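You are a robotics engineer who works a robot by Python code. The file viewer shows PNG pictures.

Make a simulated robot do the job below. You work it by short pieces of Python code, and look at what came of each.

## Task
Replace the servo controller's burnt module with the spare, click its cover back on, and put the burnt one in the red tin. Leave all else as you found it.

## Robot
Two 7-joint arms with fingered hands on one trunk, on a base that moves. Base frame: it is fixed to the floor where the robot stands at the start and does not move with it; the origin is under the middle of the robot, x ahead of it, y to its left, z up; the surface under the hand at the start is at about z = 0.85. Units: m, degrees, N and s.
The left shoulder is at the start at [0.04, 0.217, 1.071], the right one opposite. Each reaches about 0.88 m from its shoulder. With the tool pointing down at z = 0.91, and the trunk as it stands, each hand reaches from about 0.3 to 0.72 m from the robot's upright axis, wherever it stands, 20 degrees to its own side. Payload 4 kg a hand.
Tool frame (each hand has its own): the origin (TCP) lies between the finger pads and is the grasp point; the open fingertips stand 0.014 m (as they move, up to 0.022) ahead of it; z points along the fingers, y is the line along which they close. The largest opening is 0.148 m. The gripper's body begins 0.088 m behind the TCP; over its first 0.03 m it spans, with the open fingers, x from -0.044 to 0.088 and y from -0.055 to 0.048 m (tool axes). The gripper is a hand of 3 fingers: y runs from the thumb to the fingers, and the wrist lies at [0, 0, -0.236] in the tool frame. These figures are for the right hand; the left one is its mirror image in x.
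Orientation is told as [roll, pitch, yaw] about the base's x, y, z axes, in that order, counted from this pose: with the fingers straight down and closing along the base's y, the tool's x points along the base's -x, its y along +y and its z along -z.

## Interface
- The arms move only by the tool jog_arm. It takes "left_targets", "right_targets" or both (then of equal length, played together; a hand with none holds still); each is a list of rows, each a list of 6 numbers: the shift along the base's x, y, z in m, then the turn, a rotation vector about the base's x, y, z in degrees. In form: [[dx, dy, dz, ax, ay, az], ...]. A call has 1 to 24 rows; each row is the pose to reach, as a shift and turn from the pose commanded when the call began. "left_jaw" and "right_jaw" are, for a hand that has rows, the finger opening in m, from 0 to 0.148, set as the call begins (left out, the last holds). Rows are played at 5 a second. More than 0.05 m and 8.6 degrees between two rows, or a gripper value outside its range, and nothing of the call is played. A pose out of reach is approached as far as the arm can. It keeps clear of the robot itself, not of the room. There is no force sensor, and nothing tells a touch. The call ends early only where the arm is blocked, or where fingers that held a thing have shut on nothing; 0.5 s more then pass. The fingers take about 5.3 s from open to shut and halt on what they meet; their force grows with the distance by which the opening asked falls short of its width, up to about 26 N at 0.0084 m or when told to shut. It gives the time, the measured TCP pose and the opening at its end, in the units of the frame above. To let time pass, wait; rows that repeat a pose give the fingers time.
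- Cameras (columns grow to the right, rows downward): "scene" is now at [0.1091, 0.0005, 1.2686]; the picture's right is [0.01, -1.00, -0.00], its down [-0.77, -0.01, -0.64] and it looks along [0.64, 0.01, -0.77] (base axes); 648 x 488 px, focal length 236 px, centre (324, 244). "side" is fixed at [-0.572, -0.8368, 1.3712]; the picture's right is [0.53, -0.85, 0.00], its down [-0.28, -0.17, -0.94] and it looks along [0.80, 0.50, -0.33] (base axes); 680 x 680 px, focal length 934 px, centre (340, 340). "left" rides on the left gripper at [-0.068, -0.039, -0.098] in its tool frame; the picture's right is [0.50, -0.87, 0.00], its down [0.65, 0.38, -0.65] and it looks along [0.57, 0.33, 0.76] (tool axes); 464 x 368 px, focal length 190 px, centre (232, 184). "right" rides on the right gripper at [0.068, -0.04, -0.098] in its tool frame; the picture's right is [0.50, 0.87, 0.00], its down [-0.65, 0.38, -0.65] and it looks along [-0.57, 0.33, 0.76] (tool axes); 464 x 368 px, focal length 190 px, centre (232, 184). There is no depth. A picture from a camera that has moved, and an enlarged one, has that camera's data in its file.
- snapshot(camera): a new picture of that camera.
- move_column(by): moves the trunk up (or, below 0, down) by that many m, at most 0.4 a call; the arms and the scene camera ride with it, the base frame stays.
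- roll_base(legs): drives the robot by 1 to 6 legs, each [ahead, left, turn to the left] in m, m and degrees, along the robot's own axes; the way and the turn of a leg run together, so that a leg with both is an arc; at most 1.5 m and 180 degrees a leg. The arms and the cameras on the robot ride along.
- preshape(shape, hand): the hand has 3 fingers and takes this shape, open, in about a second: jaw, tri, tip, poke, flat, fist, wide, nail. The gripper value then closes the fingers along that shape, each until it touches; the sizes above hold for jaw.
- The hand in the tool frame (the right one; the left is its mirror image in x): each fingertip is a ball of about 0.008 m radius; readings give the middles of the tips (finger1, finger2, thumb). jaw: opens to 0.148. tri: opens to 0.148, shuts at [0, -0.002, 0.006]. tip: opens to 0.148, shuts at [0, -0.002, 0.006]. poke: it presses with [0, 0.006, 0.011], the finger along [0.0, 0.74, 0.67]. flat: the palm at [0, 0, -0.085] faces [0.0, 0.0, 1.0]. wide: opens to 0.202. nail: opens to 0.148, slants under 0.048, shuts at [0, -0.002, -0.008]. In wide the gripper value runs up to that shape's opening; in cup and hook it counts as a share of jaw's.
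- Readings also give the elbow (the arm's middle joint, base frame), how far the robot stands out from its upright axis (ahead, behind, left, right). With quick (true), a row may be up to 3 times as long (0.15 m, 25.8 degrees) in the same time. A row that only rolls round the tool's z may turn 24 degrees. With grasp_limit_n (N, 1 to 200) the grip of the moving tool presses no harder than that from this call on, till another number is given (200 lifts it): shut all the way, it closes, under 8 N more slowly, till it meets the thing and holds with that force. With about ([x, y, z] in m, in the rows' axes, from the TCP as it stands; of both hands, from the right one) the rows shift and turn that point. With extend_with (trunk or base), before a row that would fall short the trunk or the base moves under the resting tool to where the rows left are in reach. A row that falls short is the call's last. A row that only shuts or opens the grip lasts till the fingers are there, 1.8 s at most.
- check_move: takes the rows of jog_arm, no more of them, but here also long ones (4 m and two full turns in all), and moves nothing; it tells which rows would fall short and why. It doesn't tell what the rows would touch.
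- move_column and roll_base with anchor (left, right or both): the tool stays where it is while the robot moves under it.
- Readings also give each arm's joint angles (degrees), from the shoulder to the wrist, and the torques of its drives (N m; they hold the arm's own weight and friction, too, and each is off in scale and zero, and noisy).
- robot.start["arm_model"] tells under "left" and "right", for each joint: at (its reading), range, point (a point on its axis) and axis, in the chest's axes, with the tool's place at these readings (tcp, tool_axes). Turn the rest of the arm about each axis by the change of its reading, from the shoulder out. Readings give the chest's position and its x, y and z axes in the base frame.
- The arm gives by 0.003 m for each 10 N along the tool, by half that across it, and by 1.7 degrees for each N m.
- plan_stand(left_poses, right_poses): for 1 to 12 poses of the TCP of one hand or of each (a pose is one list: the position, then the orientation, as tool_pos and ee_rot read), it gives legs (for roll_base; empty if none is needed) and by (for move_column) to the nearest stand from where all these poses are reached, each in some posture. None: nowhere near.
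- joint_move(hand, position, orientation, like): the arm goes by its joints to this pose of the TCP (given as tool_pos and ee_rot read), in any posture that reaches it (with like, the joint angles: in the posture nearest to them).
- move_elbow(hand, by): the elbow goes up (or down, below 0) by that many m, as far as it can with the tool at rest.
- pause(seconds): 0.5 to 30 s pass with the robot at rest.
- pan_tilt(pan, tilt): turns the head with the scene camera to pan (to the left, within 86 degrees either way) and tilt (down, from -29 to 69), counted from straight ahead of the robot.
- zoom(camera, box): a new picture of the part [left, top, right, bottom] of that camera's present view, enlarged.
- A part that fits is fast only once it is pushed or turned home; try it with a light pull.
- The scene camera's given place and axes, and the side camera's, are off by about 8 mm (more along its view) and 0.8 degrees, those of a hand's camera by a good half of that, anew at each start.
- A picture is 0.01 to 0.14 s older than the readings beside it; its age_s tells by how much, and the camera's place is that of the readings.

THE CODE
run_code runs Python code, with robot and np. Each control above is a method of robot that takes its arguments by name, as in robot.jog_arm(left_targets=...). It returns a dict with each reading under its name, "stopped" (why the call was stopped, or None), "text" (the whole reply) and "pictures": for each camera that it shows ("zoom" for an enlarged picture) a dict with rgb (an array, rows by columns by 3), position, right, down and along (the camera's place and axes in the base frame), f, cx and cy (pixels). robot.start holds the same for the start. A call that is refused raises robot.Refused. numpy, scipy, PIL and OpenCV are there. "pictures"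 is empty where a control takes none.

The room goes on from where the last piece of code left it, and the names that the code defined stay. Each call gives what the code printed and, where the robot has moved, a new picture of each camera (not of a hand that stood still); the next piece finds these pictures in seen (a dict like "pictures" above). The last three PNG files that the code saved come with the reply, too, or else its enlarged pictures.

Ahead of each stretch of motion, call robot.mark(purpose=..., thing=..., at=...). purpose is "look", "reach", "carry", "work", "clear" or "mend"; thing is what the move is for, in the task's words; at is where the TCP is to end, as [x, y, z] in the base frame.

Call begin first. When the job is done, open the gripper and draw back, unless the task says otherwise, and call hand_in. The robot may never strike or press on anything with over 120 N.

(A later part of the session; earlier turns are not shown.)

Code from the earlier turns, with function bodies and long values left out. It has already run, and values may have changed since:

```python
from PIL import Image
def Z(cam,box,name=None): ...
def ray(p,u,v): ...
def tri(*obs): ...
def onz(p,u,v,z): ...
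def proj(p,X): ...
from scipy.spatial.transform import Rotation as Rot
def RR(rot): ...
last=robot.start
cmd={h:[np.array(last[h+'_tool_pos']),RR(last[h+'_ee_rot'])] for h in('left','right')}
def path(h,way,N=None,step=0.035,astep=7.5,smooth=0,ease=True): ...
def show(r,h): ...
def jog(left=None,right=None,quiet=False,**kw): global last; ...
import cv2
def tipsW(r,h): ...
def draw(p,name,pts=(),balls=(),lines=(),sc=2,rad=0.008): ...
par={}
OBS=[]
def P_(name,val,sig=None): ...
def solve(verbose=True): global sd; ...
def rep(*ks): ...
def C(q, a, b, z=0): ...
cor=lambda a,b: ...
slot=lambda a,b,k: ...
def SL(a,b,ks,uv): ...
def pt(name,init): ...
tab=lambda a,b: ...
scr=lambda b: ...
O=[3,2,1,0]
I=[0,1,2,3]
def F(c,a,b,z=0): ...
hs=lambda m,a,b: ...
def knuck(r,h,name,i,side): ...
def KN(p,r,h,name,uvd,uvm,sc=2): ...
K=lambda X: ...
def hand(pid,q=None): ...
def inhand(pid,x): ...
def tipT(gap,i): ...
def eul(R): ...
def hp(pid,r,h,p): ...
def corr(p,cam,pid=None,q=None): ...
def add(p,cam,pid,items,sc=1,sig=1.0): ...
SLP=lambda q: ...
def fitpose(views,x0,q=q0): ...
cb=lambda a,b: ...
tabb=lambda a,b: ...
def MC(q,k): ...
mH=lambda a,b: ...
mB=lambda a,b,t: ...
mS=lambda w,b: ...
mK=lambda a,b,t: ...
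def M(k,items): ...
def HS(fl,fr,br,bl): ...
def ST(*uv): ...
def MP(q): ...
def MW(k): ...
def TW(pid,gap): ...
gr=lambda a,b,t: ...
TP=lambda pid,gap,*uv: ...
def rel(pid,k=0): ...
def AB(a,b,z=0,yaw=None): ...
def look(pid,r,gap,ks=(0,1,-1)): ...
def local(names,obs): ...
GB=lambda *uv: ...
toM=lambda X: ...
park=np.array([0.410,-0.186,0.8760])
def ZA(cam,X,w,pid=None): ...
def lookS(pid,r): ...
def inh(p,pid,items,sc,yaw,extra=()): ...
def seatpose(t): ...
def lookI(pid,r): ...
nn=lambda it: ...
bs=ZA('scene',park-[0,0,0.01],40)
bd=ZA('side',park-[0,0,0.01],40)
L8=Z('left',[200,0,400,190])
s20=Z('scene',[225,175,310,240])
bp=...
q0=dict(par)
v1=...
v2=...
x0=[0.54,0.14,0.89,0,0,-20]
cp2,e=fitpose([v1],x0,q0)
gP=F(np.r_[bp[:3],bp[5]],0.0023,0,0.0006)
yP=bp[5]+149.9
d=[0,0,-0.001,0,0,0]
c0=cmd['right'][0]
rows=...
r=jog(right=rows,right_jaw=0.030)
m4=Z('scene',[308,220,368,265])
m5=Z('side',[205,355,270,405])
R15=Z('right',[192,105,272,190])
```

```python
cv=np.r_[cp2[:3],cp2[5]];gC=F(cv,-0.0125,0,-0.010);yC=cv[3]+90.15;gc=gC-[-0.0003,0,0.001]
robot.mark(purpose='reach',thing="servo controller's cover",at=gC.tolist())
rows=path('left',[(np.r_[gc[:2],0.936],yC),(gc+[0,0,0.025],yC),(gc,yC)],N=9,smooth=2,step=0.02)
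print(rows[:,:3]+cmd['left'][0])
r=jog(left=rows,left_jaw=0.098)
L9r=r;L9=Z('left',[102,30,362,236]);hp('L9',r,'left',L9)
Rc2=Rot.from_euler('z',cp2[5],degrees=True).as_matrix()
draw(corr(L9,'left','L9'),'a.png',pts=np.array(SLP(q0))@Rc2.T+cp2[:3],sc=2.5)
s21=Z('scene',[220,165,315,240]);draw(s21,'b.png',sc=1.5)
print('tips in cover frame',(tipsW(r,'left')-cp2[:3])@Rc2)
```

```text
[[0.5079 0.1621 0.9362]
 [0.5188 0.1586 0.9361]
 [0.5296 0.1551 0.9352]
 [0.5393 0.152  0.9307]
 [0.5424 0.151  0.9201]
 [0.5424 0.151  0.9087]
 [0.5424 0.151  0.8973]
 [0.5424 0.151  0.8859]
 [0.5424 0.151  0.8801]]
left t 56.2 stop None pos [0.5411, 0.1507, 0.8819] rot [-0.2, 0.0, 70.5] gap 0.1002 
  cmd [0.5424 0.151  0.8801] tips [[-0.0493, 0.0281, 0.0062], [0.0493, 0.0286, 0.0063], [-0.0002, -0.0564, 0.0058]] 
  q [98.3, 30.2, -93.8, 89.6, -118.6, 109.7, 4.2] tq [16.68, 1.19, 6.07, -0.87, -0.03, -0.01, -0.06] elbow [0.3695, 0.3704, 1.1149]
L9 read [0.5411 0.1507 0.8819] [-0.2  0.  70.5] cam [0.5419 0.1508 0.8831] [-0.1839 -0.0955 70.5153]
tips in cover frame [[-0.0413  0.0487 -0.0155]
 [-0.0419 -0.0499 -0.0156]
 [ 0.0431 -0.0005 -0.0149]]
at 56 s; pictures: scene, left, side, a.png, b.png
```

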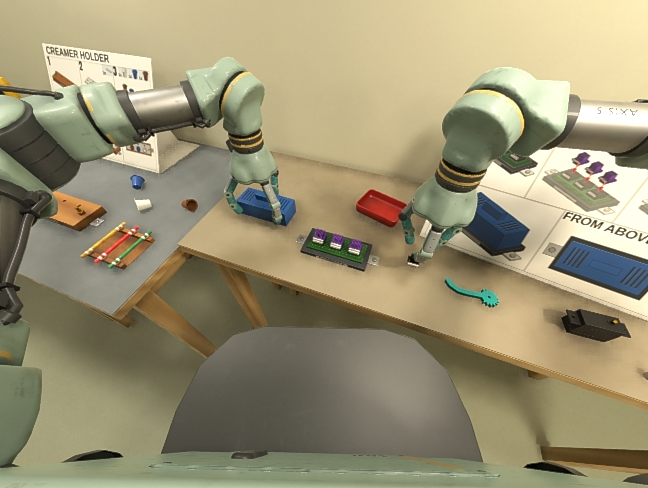

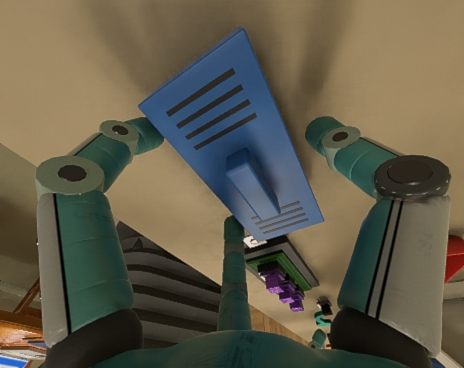

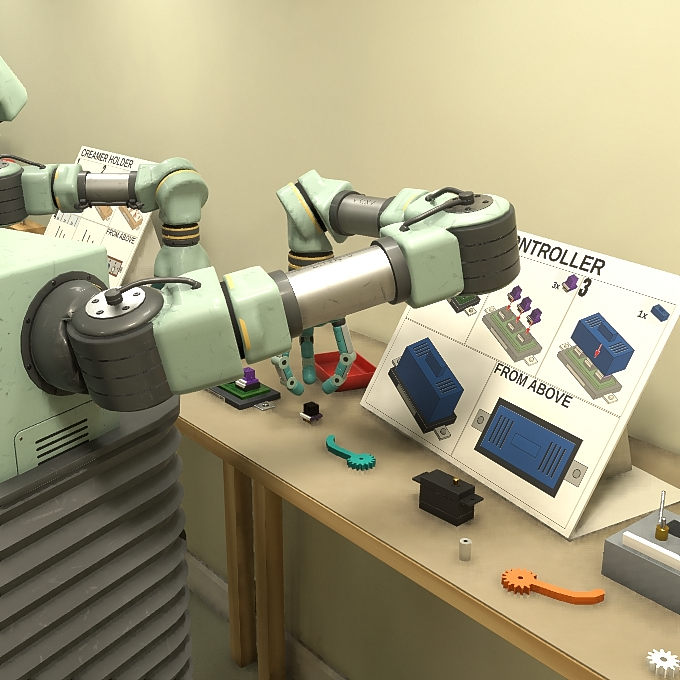

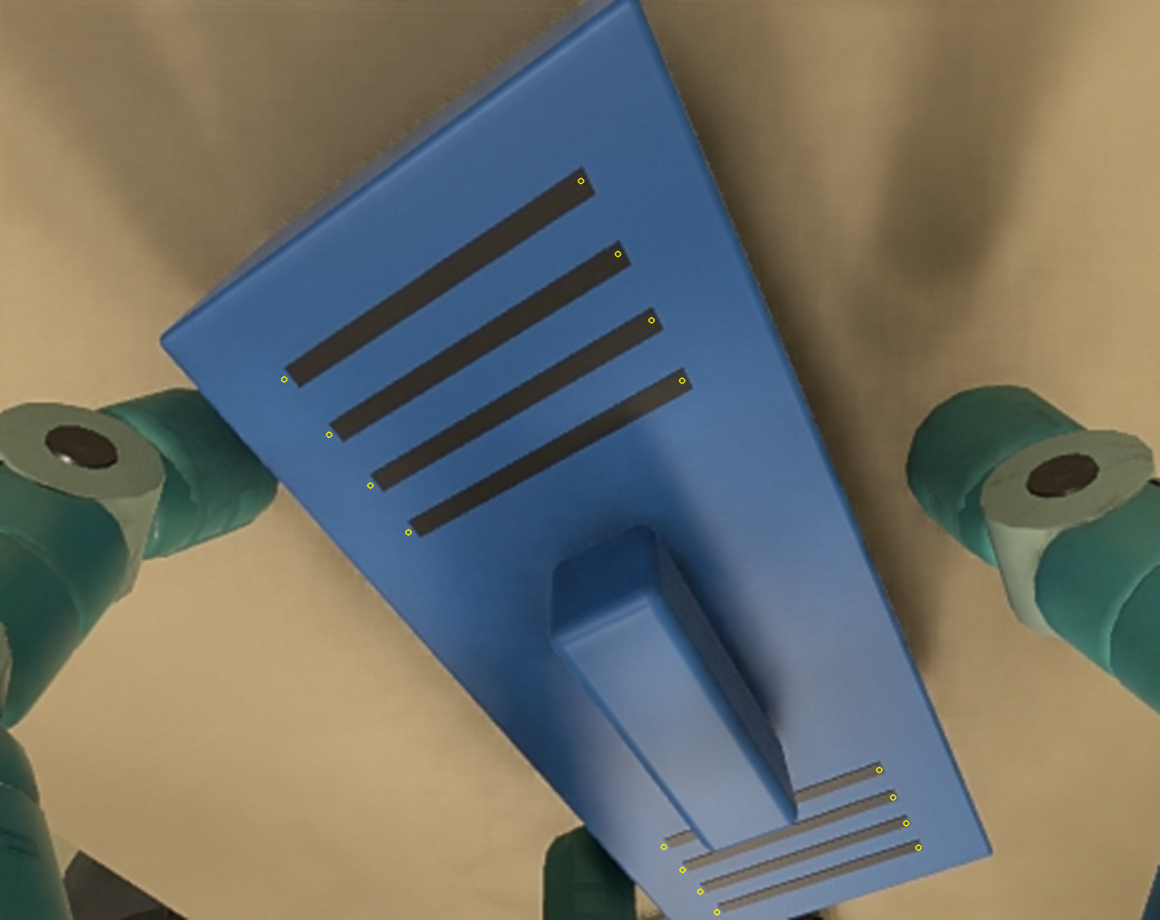

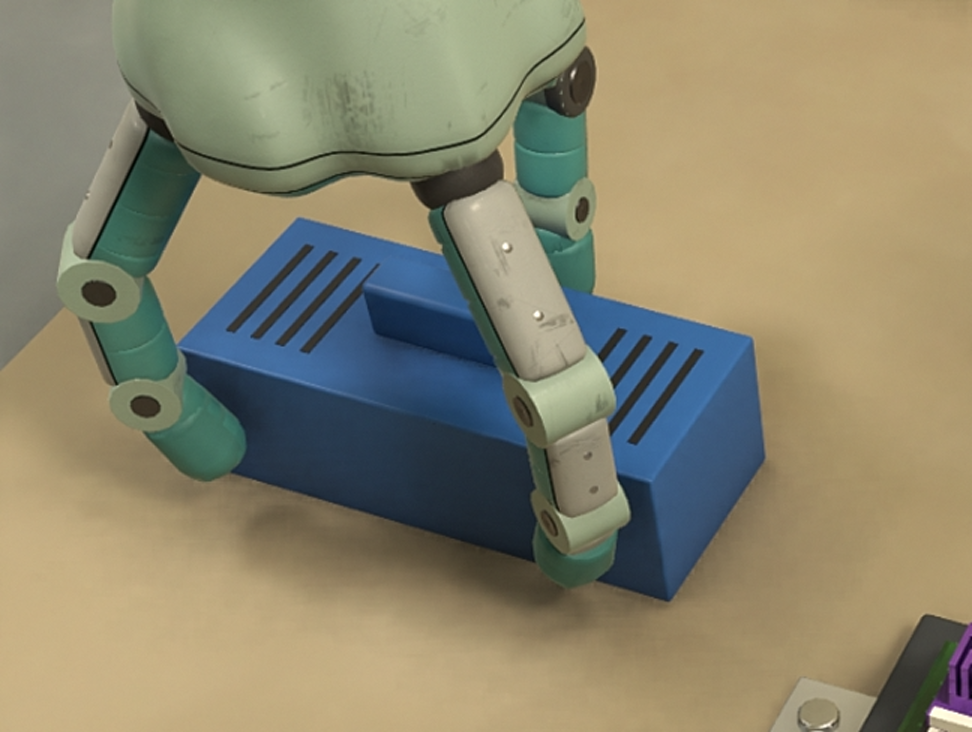

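```python
d=list(AB(1.5,0.4,-0.5))+[0,0,0]
r=jog(left=[d,d,d,d],left_jaw=0.068,grasp_limit_n=16)
L10r=r;L10=Z('left',[92,15,372,245]);hp('L10',r,'left',L10)
draw(corr(L10,'left','L10'),'a.png',pts=np.array(SLP(q0))@Rc2.T+cp2[:3],sc=2.5)
s22=Z('scene',[220,165,315,240]);draw(s22,'b.png',sc=1.5)
print('tips in cover frame',(tipsW(r,'left')-cp2[:3])@Rc2)
```

```text
left t 57.5 stop None pos [0.5433, 0.1503, 0.8817] rot [-0.1, 0.0, 70.4] gap 0.0663 
  cmd [0.5439 0.1509 0.8796] tips [[-0.025, 0.0199, 0.0036], [0.026, 0.0199, 0.0039], [-0.0002, -0.0459, 0.006]] 
  q [98.1, 30.1, -93.8, 89.0, -118.6, 109.6, 3.8] tq [17.37, 0.68, 5.29, -1.64, 0.07, 0.11, -0.06] elbow [0.3687, 0.3747, 1.113]
L10 read [0.5433 0.1503 0.8817] [-0.1  0.  70.4] cam [0.5444 0.151  0.881 ] [-0.1787  0.1007 70.4968]
tips in cover frame [[-0.0309  0.0248 -0.0131]
 [-0.0311 -0.0262 -0.0134]
 [ 0.0348 -0.0002 -0.0154]]
at 58 s; pictures: scene, left, side, a.png, b.png
```

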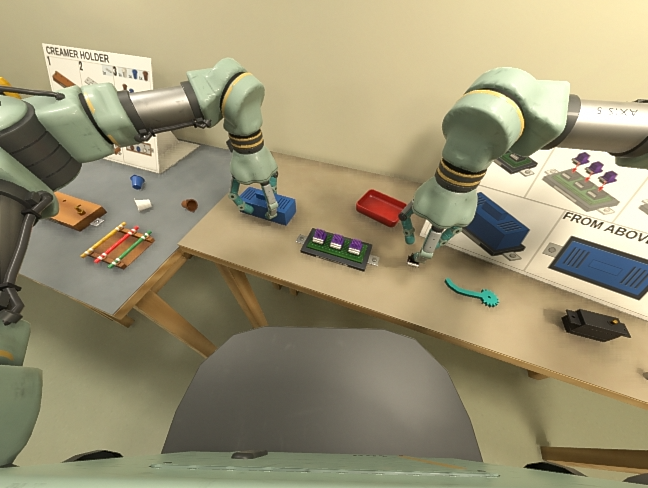

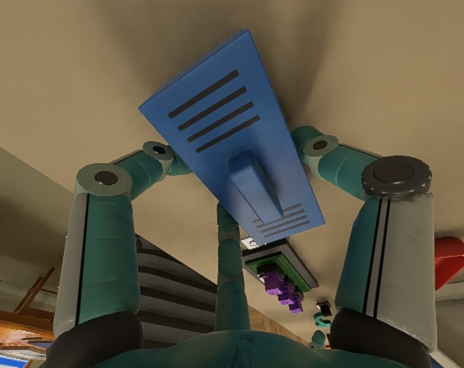

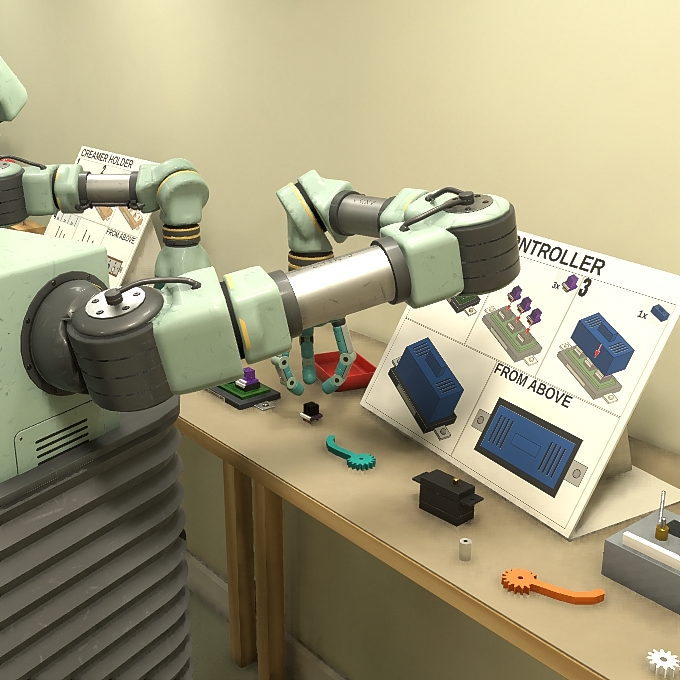

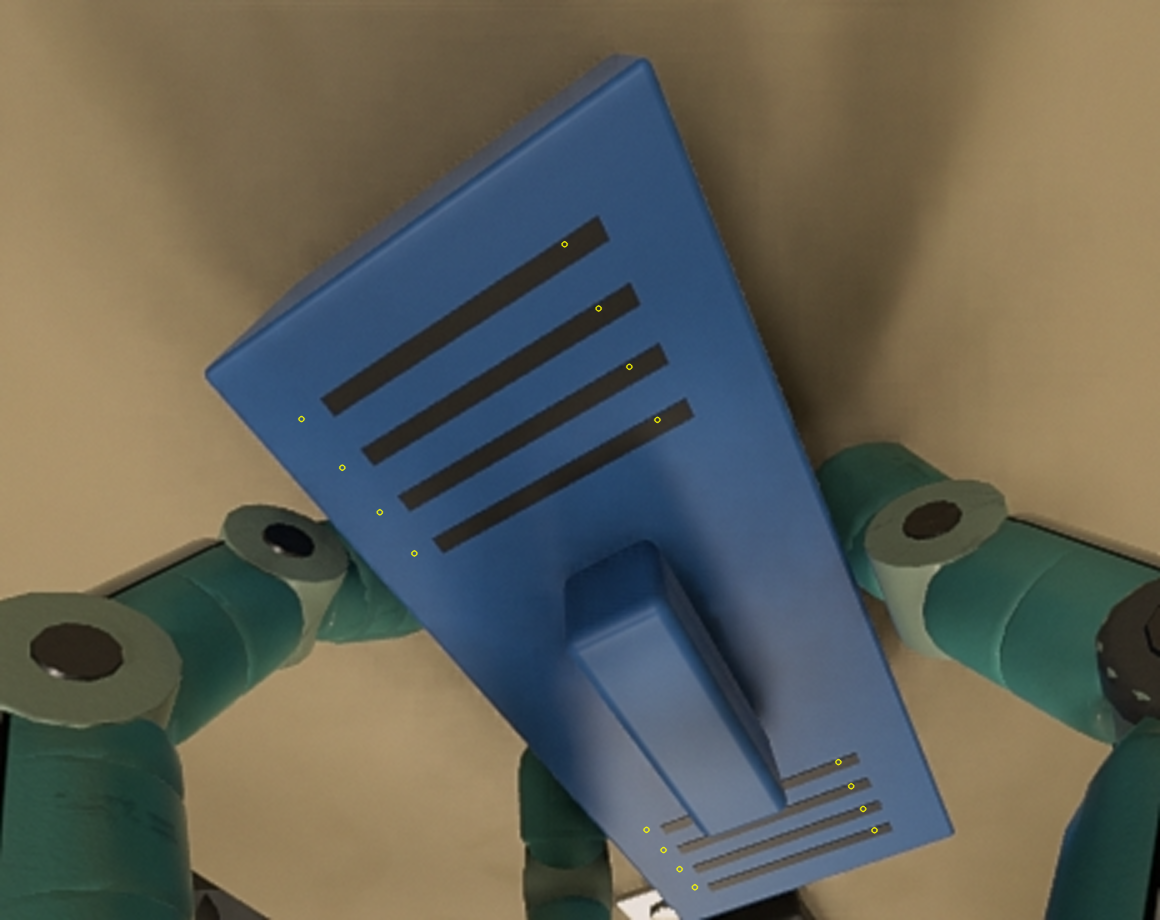

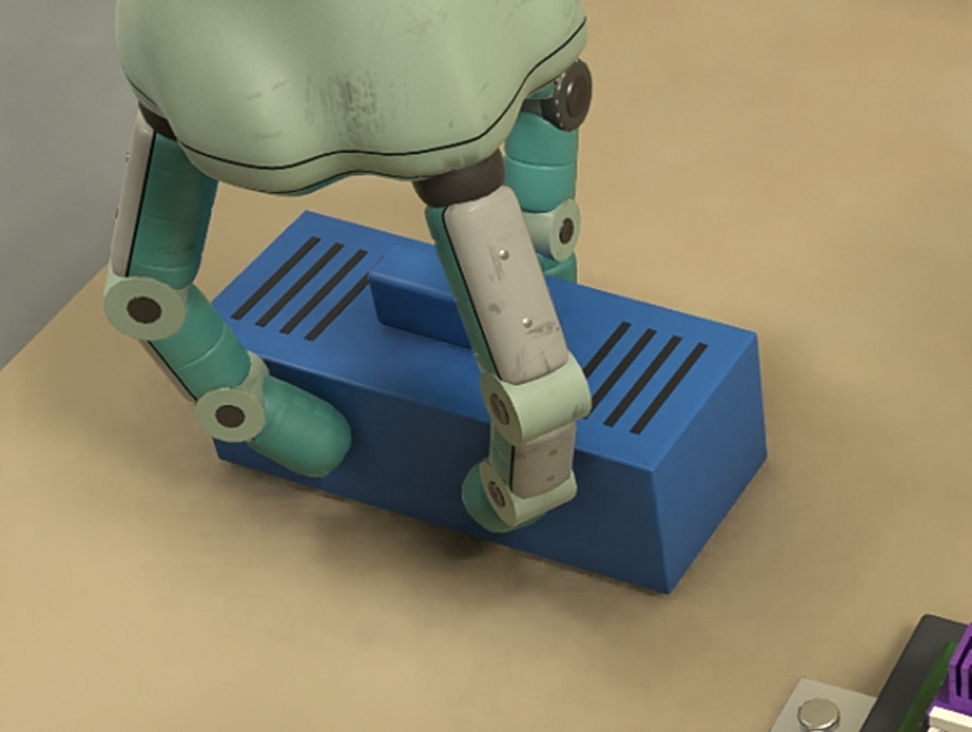

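```python
def covfit(p,pid,items,sc,x0):
    x,e=fitpose([(corr(p,'left',pid),items,sc)],x0,q0);o,R=hand(pid);Rm=Rot.from_euler('xyz',x[3:],degrees=True).as_matrix()
    print('cover',x,'rms',round(e,2),'in tool',R.T@(x[:3]-o)*1000);return R.T@(x[:3]-o),R.T@Rm
it10=[(cor(-1,1),(203,374)),(cor(1,-1),(956,832))]+SL(-1,1,O,[(326,408),(367,457),(403,503),(437,545)])+SL(1,1,O,[(604,227),(635,293),(664,353),(690,407)])+SL(-1,-1,I,[(662,830),(678,850),(694,869),(709,888)])+SL(1,-1,I,[(858,757),(870,782),(881,804),(891,826)])
tc=covfit(L10,'L10',it10,2.5,cp2)
rr=robot.zoom(camera='left',box=[92,15,372,245]);print({k:v for k,v in rr.items() if k!='pictures'})
pz=rr['pictures']['zoom'];Image.fromarray(np.clip(abs(pz['rgb'].astype(int)-L10['rgb'])*4,0,255).astype(np.uint8)).save('a.png')
```

```text
cover [  0.5571   0.1453   0.8917   0.1647   1.9048 -20.0713] rms 0.31 in tool [  0.6708 -14.3056 -10.3725]
{'stopped': None, 'text': '1.60 times; it has an f, cx and cy of its own', '1.60 times; it has an f, cx and cy of its own': ''}
at 58 s; pictures: a.png
```

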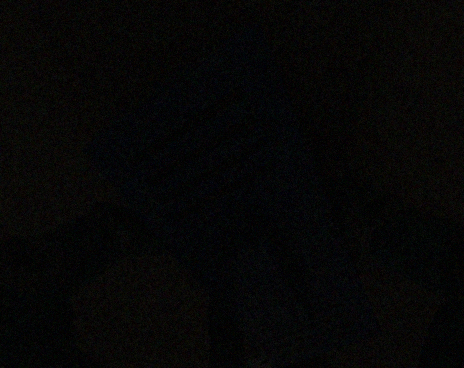

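```python
def covseat(t):
    c=par['cov'];R=Rot.from_euler('z',c[3],degrees=True).as_matrix()@t[1].T;return c[:3]-R@t[0],R
so,sR=covseat(tc);print(so,eul(sR))
robot.mark(purpose='carry',thing="servo controller's cover",at=so.tolist())
r=jog(left=[[0,0,0.004,0,0,0],[-0.001,-0.001,0.011,0,0,0],[-0.003,-0.003,0.02,0,0,0]])
L11r=r;L11=Z('left',[92,15,372,245]);hp('L11',r,'left',L11)
def held(pid,t,X): o,R=hand(pid);return (np.array(X)@t[1].T+t[0])@R.T+o
draw(corr(L11,'left','L11'),'a.png',pts=held('L11',tc,SLP(q0)),sc=2.5)
```

```text
[ 0.4269 -0.0199  0.8902] [-2.0427  0.2323 71.7263]
left t 58.9 stop None pos [0.5407, 0.1482, 0.9014] rot [-0.1, 0.0, 70.4] gap 0.0689 
  cmd [0.5409 0.1479 0.8996] tips [[-0.0319, 0.0212, 0.0045], [0.0305, 0.0204, 0.0055], [0.0003, -0.0468, 0.0058]] 
  q [100.3, 29.9, -93.7, 89.1, -117.6, 111.3, 3.3] tq [17.45, 0.75, 5.65, -1.82, 0.03, 0.16, -0.08] elbow [0.3671, 0.3715, 1.128]
L11 read [0.5407 0.1482 0.9014] [-0.1  0.  70.4] cam [0.541  0.1492 0.9006] [-0.1408  0.1165 70.4439]
at 59 s; pictures: scene, left, side, a.png
```

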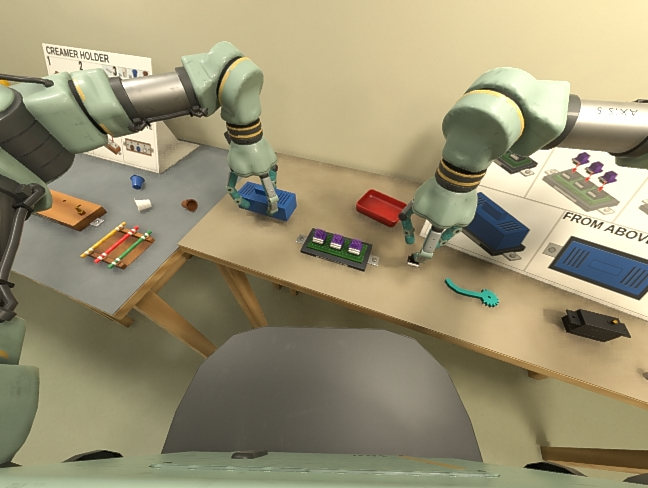

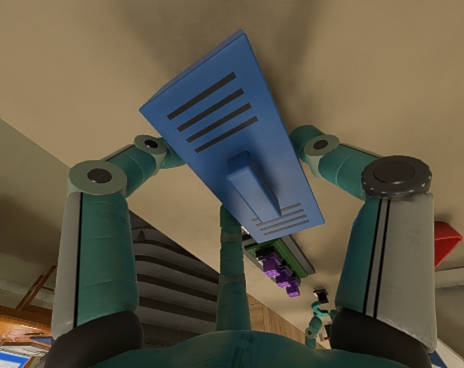

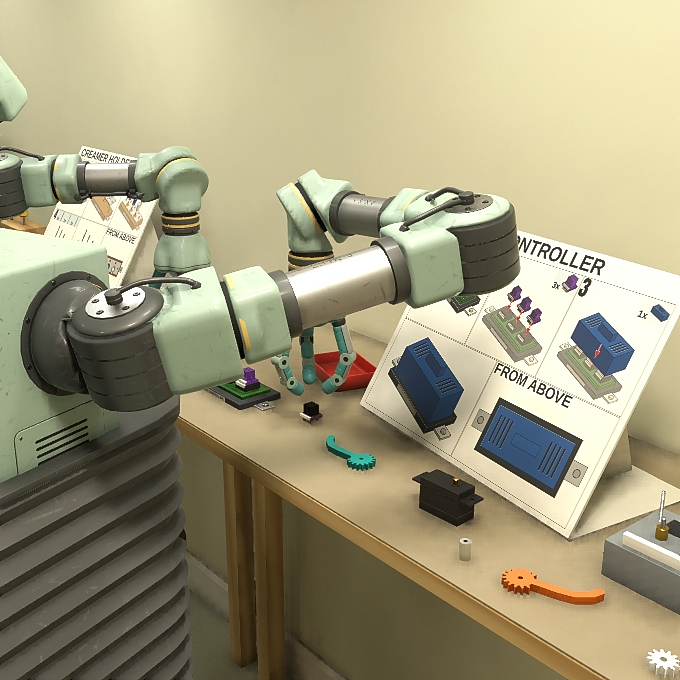

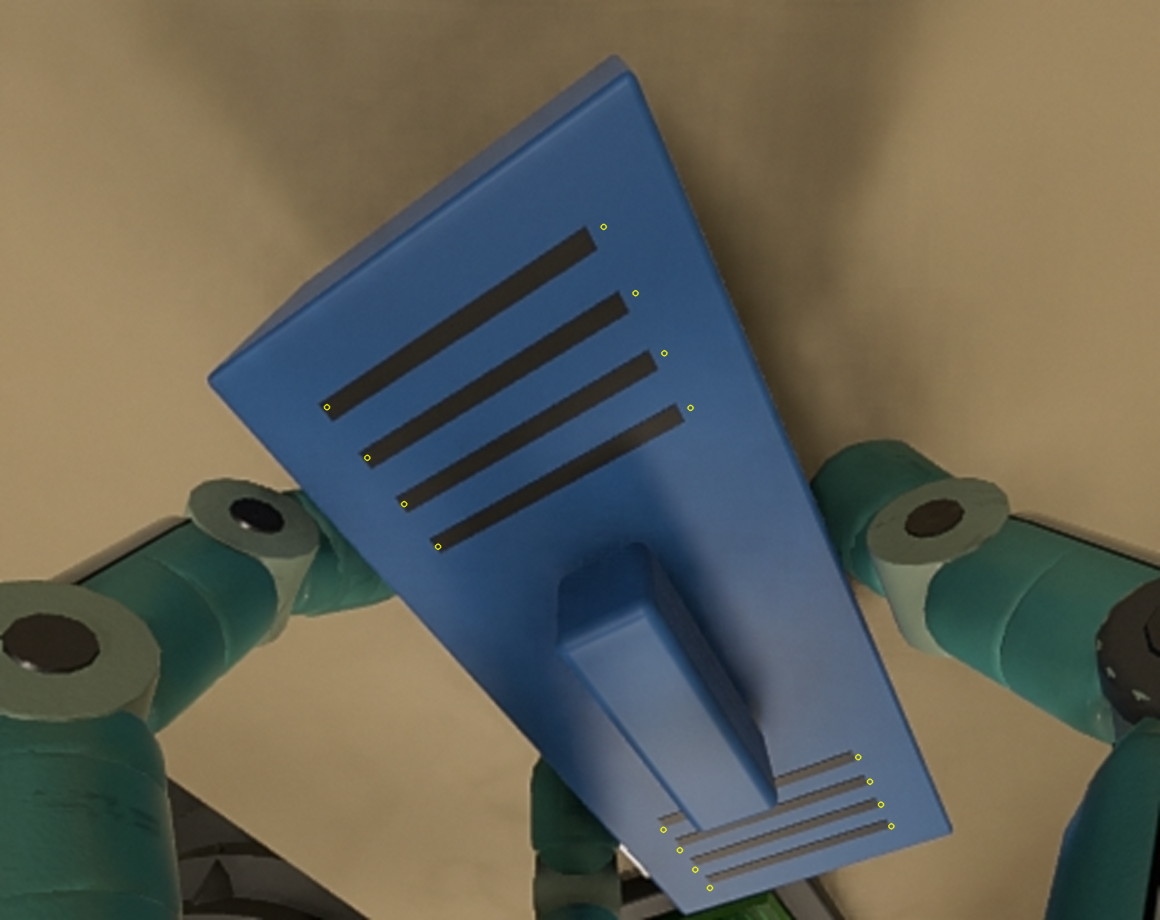

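```python
it11=[(cor(-1,1),(206,379)),(cor(1,-1),(954,830))]+SL(-1,1,O,[(325,412),(365,460),(400,505),(434,546)])+SL(1,1,O,[(592,237),(624,301),(654,359),(681,411)])+SL(-1,-1,I,[(659,822),(676,843),(692,861),(707,880)])+SL(1,-1,I,[(853,754),(865,779),(877,802),(887,824)])
tc=covfit(L11,'L11',it11,2.5,cp2);so,sR=covseat(tc);print(so,eul(sR))
c0=cmd['left'][0];tg=so-[-0.0005,0.0,0.001]
rows=path('left',[(c0+[-0.012,-0.016,0.045],None),(tg+[0,0,0.058],sR),(tg+[0,0,0.04],sR),(tg+[0,0,0.016],sR)],N=15,smooth=1,step=0.02)
rows=path('left',[(c0+[-0.012,-0.016,0.043],None),(c0+[-0.03,-0.044,0.047],None),(tg+[0.012,0.018,0.057],sR),(tg+[0,0,0.055],sR),(tg+[0,0,0.04],sR),(tg+[0,0,0.016],sR)],N=15,smooth=2,step=0.02)
print(rows[:,:3]+c0);c=robot.check_move(left_targets=rows.tolist())['text'];print(c);assert c.startswith('every row')
r=jog(left=rows)
def lookC(pid,r):
    p=Z('left',[92,15,372,245]);hp(pid,r,'left',p)
    draw(corr(p,'left',pid),'a.png',pts=list(held(pid,tc,SLP(q0)))+[tab(a,1)(par) for a in(1,-1)],sc=2.5)
    s=Z('scene',[295,200,385,275]);draw(corr(s,'scene'),'b.png',pts=[f(a,b)(par) for f in(cb,tab) for a in(1,-1) for b in(1,-1)])
    d=Z('side',[210,350,285,420]);draw(corr(d,'side','D0'),'c.png',pts=[f(a,-1)(par) for f in(cb,cor) for a in(1,-1)],sc=1.5)
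    return p,s,d
L12r=r;L12,s23,d23=lookC('L12',r)
```

```text
cover [  0.5531   0.1432   0.9099   0.3262  -0.0977 -19.5382] rms 0.34 in tool [  1.1331 -13.3658  -8.8406]
[ 0.4276 -0.0195  0.8922] [-0.0229  0.3845 71.1688]
[[ 0.5385  0.1447  0.9082]
 [ 0.5337  0.1383  0.9251]
 [ 0.527   0.1287  0.9396]
 [ 0.5174  0.1141  0.9452]
 [ 0.5071  0.0984  0.9462]
 [ 0.4967  0.0828  0.9468]
 [ 0.4863  0.0673  0.9472]
 [ 0.4758  0.0517  0.9474]
 [ 0.4654  0.0361  0.9476]
 [ 0.4549  0.0205  0.9478]
 [ 0.4444  0.005   0.9477]
 [ 0.434  -0.0106  0.9472]
 [ 0.4281 -0.0195  0.9353]
 [ 0.4281 -0.0195  0.9166]
 [ 0.4281 -0.0195  0.9072]]
every row is in reach
left fingertips at the last pose, as now bent (base frame): [[0.418, 0.017, 0.904], [0.398, -0.042, 0.903], [0.472, -0.035, 0.903]]
left t 62.6 stop None pos [0.4286, -0.0192, 0.9092] rot [0.1, 0.4, 70.8] gap 0.0684 
  cmd [ 0.4281 -0.0195  0.9072] tips [[-0.0319, 0.0212, 0.0045], [0.0305, 0.0204, 0.0055], [0.0003, -0.0468, 0.0058]] 
  q [97.8, 11.5, -85.8, 102.2, -119.3, 114.7, 34.1] tq [15.25, 2.54, 5.16, -1.32, -0.05, 0.01, -0.02] elbow [0.4003, 0.2607, 1.1227]
L12 read [ 0.4286 -0.0192  0.9092] [ 0.1  0.4 70.8] cam [ 0.4286 -0.0199  0.9077] [ 0.0795  0.4061 70.7486]
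at 63 s; pictures: scene, left, side, a.png, b.png, c.png
```

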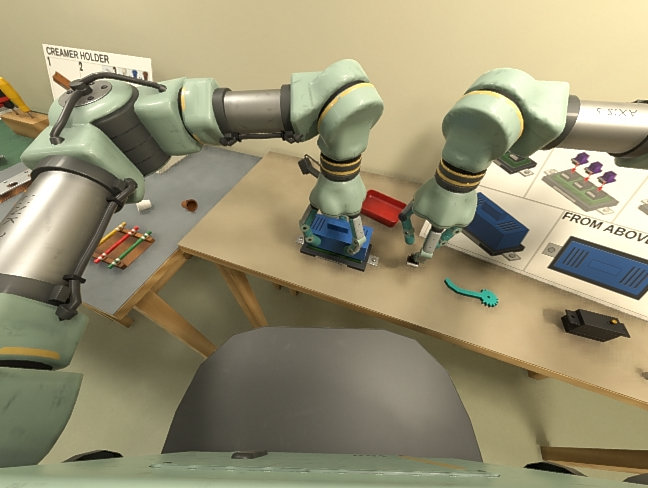

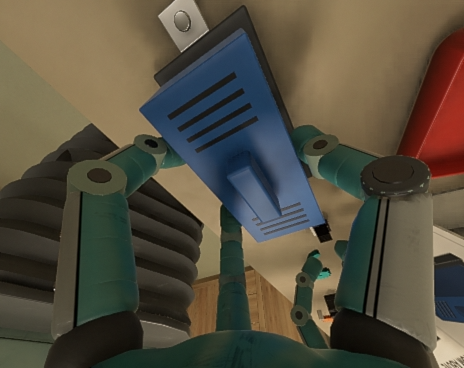

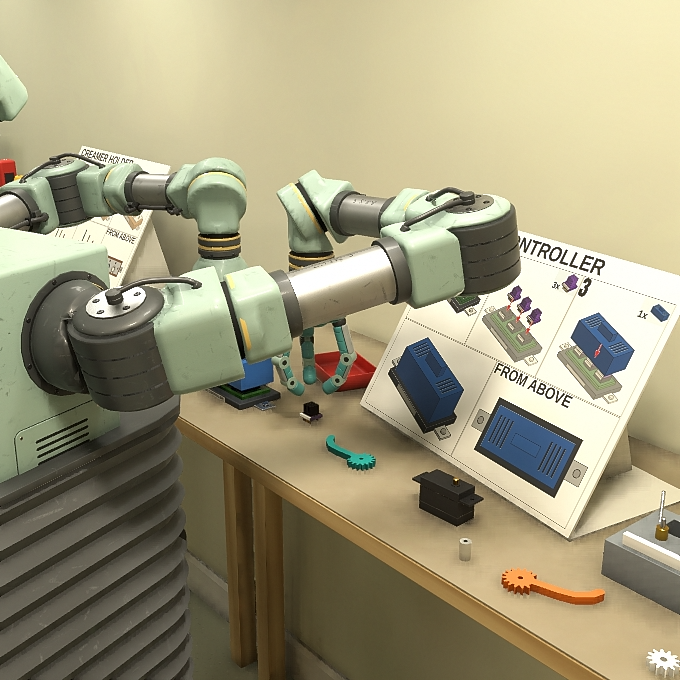

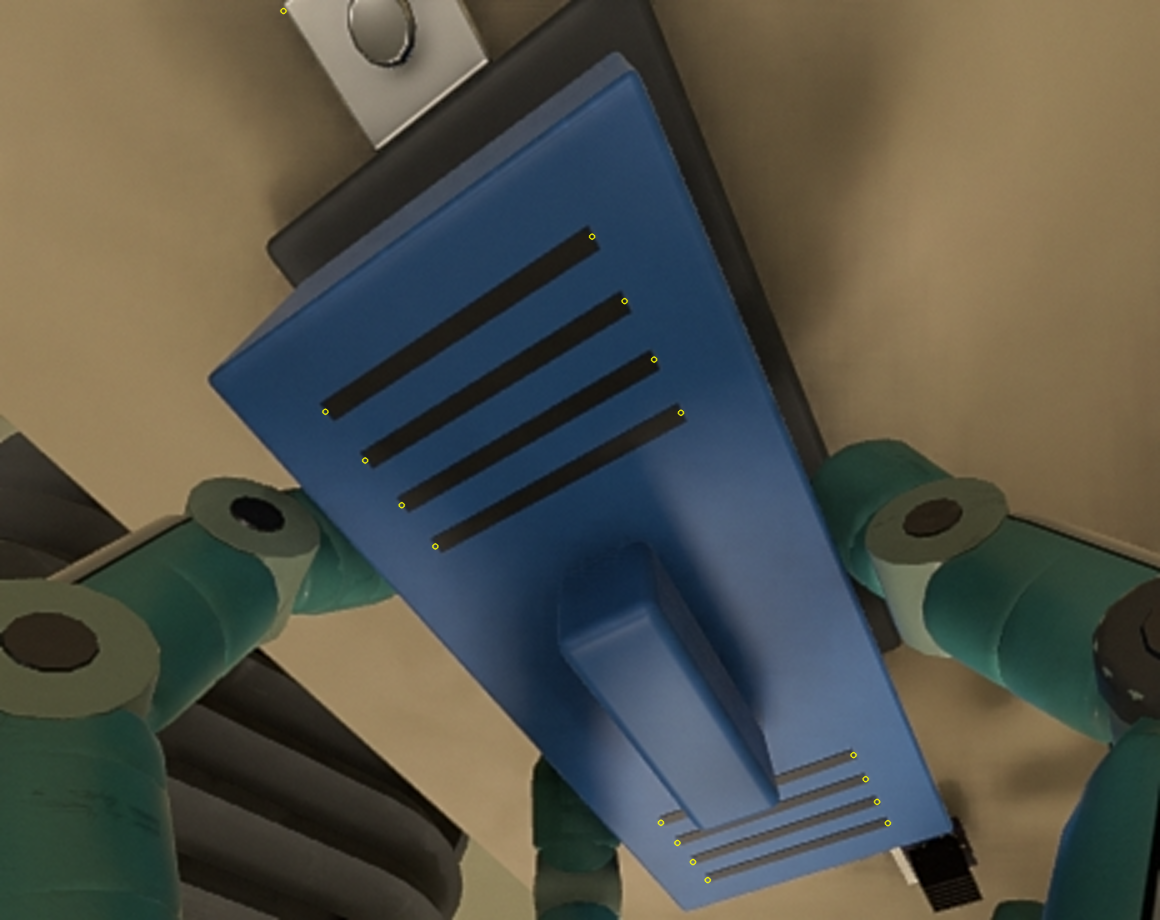

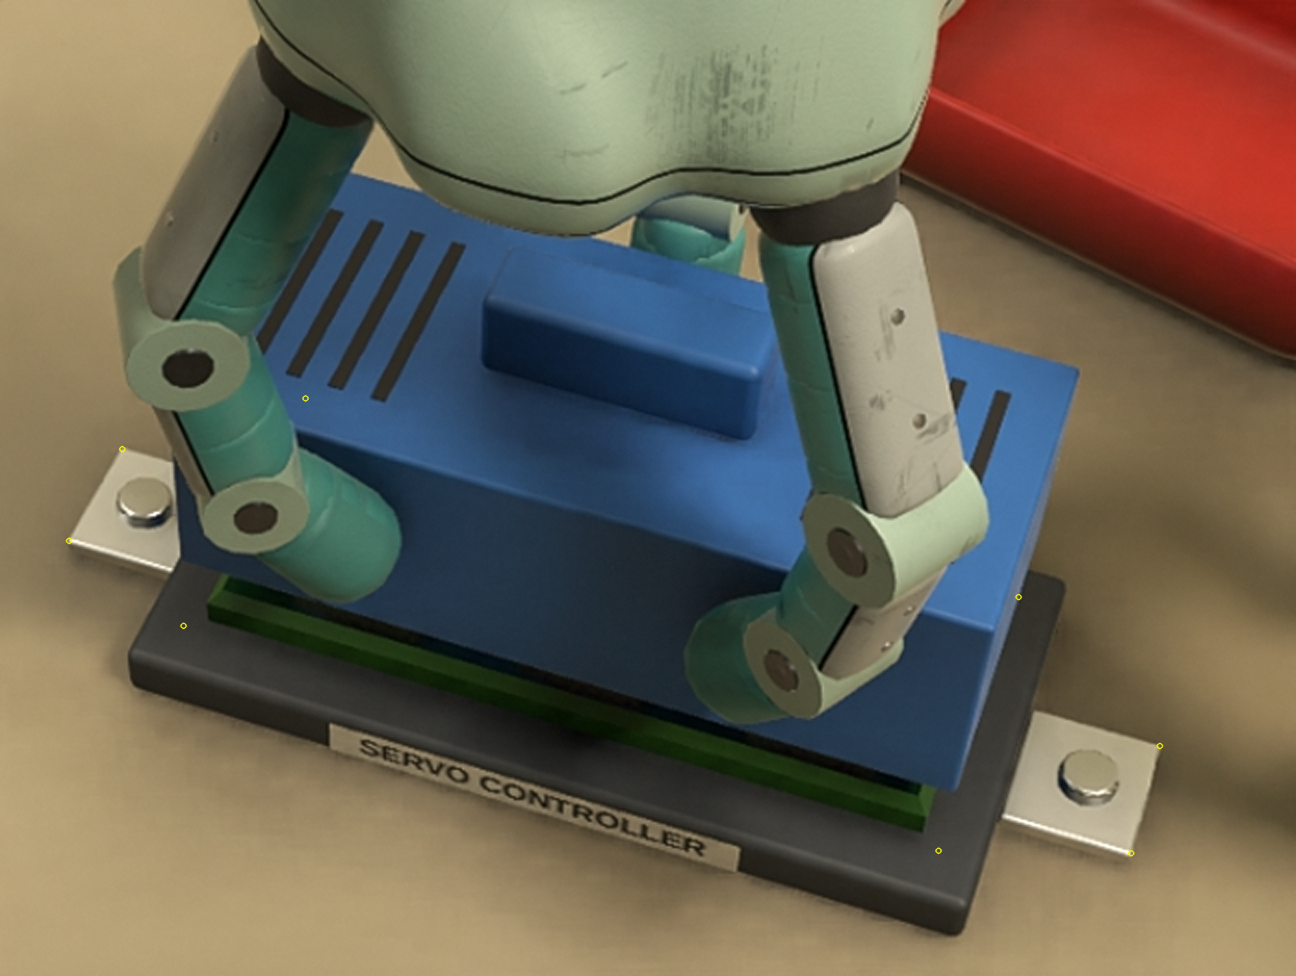

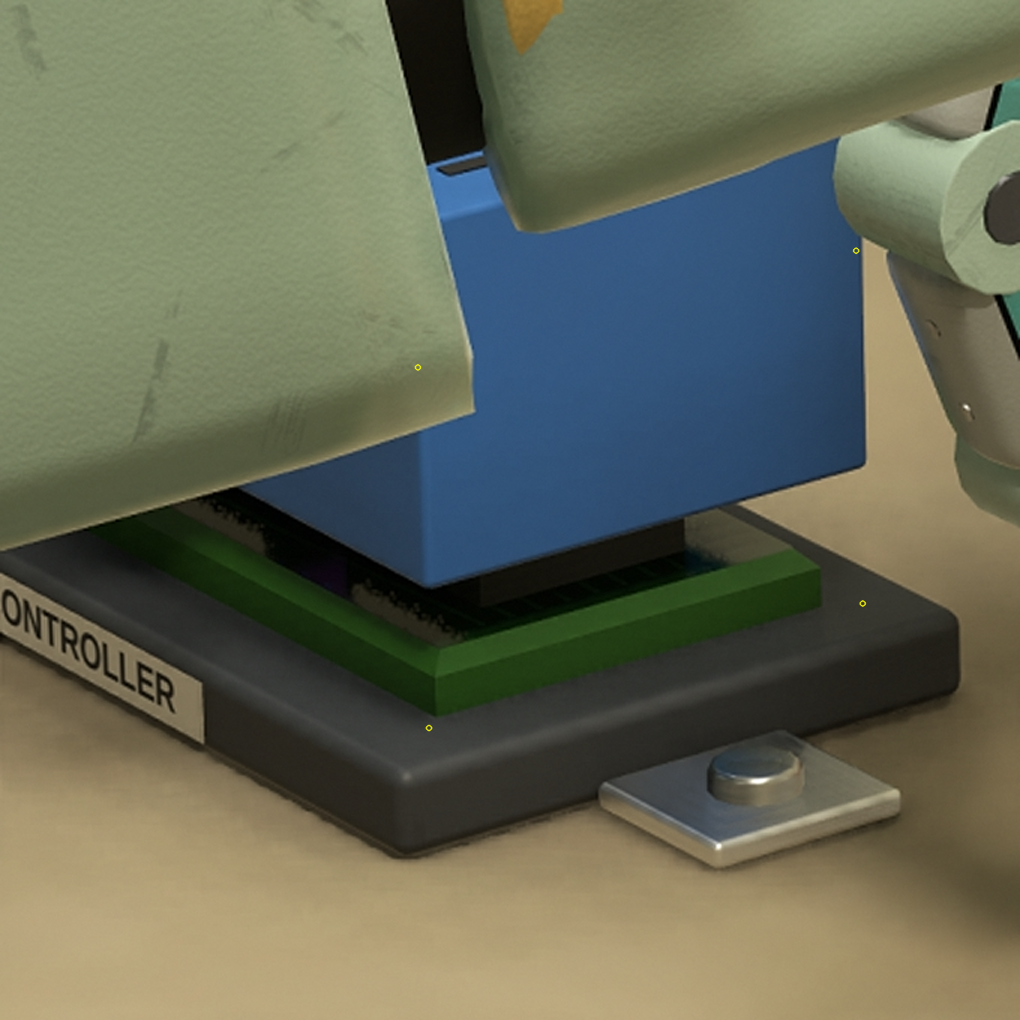

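```python
add(s23,'scene','S23',[(scr(-1),(1089,772)),(scr(1),(143,498)),(tab(-1,-1),(1132,852)),(tab(1,-1),(1159,746)),(tab(-1,1),(69,541)),(tab(1,1),(123,450)),(gr(-1,1,0),(207,620)),(gr(-1,-1,0),(923,832))],2,1);local(['n_S23'],OBS[-1:])
vs=(corr(s23,'scene','S23'),[(cor(-1,-1),(993,629)),(cor(1,-1),(1079,369)),(cb(-1,-1),(957,792)),(cb(-1,1),(181,561))]+SL(1,1,O,[(336,211),(376,221),(417,232),(459,243)])+SL(-1,1,[2,1,0],[(293,375),(336,387),(379,399)])+SL(1,-1,[3],[(1004,391)]),2)
vd=(corr(d23,'side','D0'),[(cb(-1,-1),(428,588)),(cb(1,-1),(865,464))],1.5)
x,e=fitpose([vs,vd],np.r_[par['cov'][:3]+[0,0,.016],0,0,-19],q0);print(x,e,par['cov'])
toC=lambda X:Rot.from_euler('z',-par['cov'][3],degrees=True).apply(X-par['cov'][:3])*1000
Rm=Rot.from_euler('xyz',x[3:],degrees=True).as_matrix();print('top',toC(x[:3]),'rim',toC(x[:3]+Rm@[0,0,-.04]))
add(L12,'left','L12',[(tab(-1,1),(286,5))],2.5,1);local(['n_L12'],OBS[-1:]);print(toC(held('L12',tc,[[0,0,0],[0,0,-.04]])),Rot.from_matrix(hand('L12')[1]@tc[1]).as_euler('xyz',degrees=True))
```

```text
rms 0.41 max 1.1 sd [0.0005 0.0005 0.0005 0.0591 0.0586 0.0575]
[  0.4403  -0.0256   0.9173   0.4858  -0.0867 -18.947 ] 0.636714618303082 [  0.4399  -0.0248   0.9011 -18.7915]
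top [ 0.617  -0.564  16.2637] rim [  0.6784  -0.225  -23.7348]
rms 0.37 max 0.9 sd [0.0004 0.0003 0.0007 0.1176 0.119  0.1168]
[[  0.4111   0.0001  16.3565]
 [  0.3207  -0.0131 -23.6434]] [ -0.0197   0.1293 -19.1591]
at 63 s; pictures: none, as the robot has not moved
```

```python
robot.mark(purpose='work',thing="servo controller's cover",at=so.tolist())
rows=[list(AB(-0.5,0.2,-z))+[-0.15,0,0.25] for z in (4,8,11,13.5,16,18,20,22)]
r=jog(left=rows)
L13r=r;L13,s24,d24=lookC('L13',r)
```

```text
left t 64.6 stop None pos [0.4284, -0.0194, 0.8922] rot [-0.2, 0.4, 71.4] gap 0.0691 
  cmd [ 0.4277 -0.0192  0.8852] tips [[-0.0319, 0.0212, 0.0045], [0.0313, 0.0203, 0.0039], [0.0003, -0.0468, 0.0058]] 
  q [96.0, 11.8, -86.6, 103.1, -120.8, 113.3, 35.8] tq [11.54, 1.71, 2.37, -0.95, -0.07, -0.12, -0.01] elbow [0.3976, 0.2615, 1.1093]
L13 read [ 0.4284 -0.0194  0.8922] [-0.2  0.4 71.4] cam [ 0.4275 -0.0192  0.891 ] [-0.2306  0.4303 71.3811]
at 65 s; pictures: scene, left, side, a.png, b.png, c.png
```

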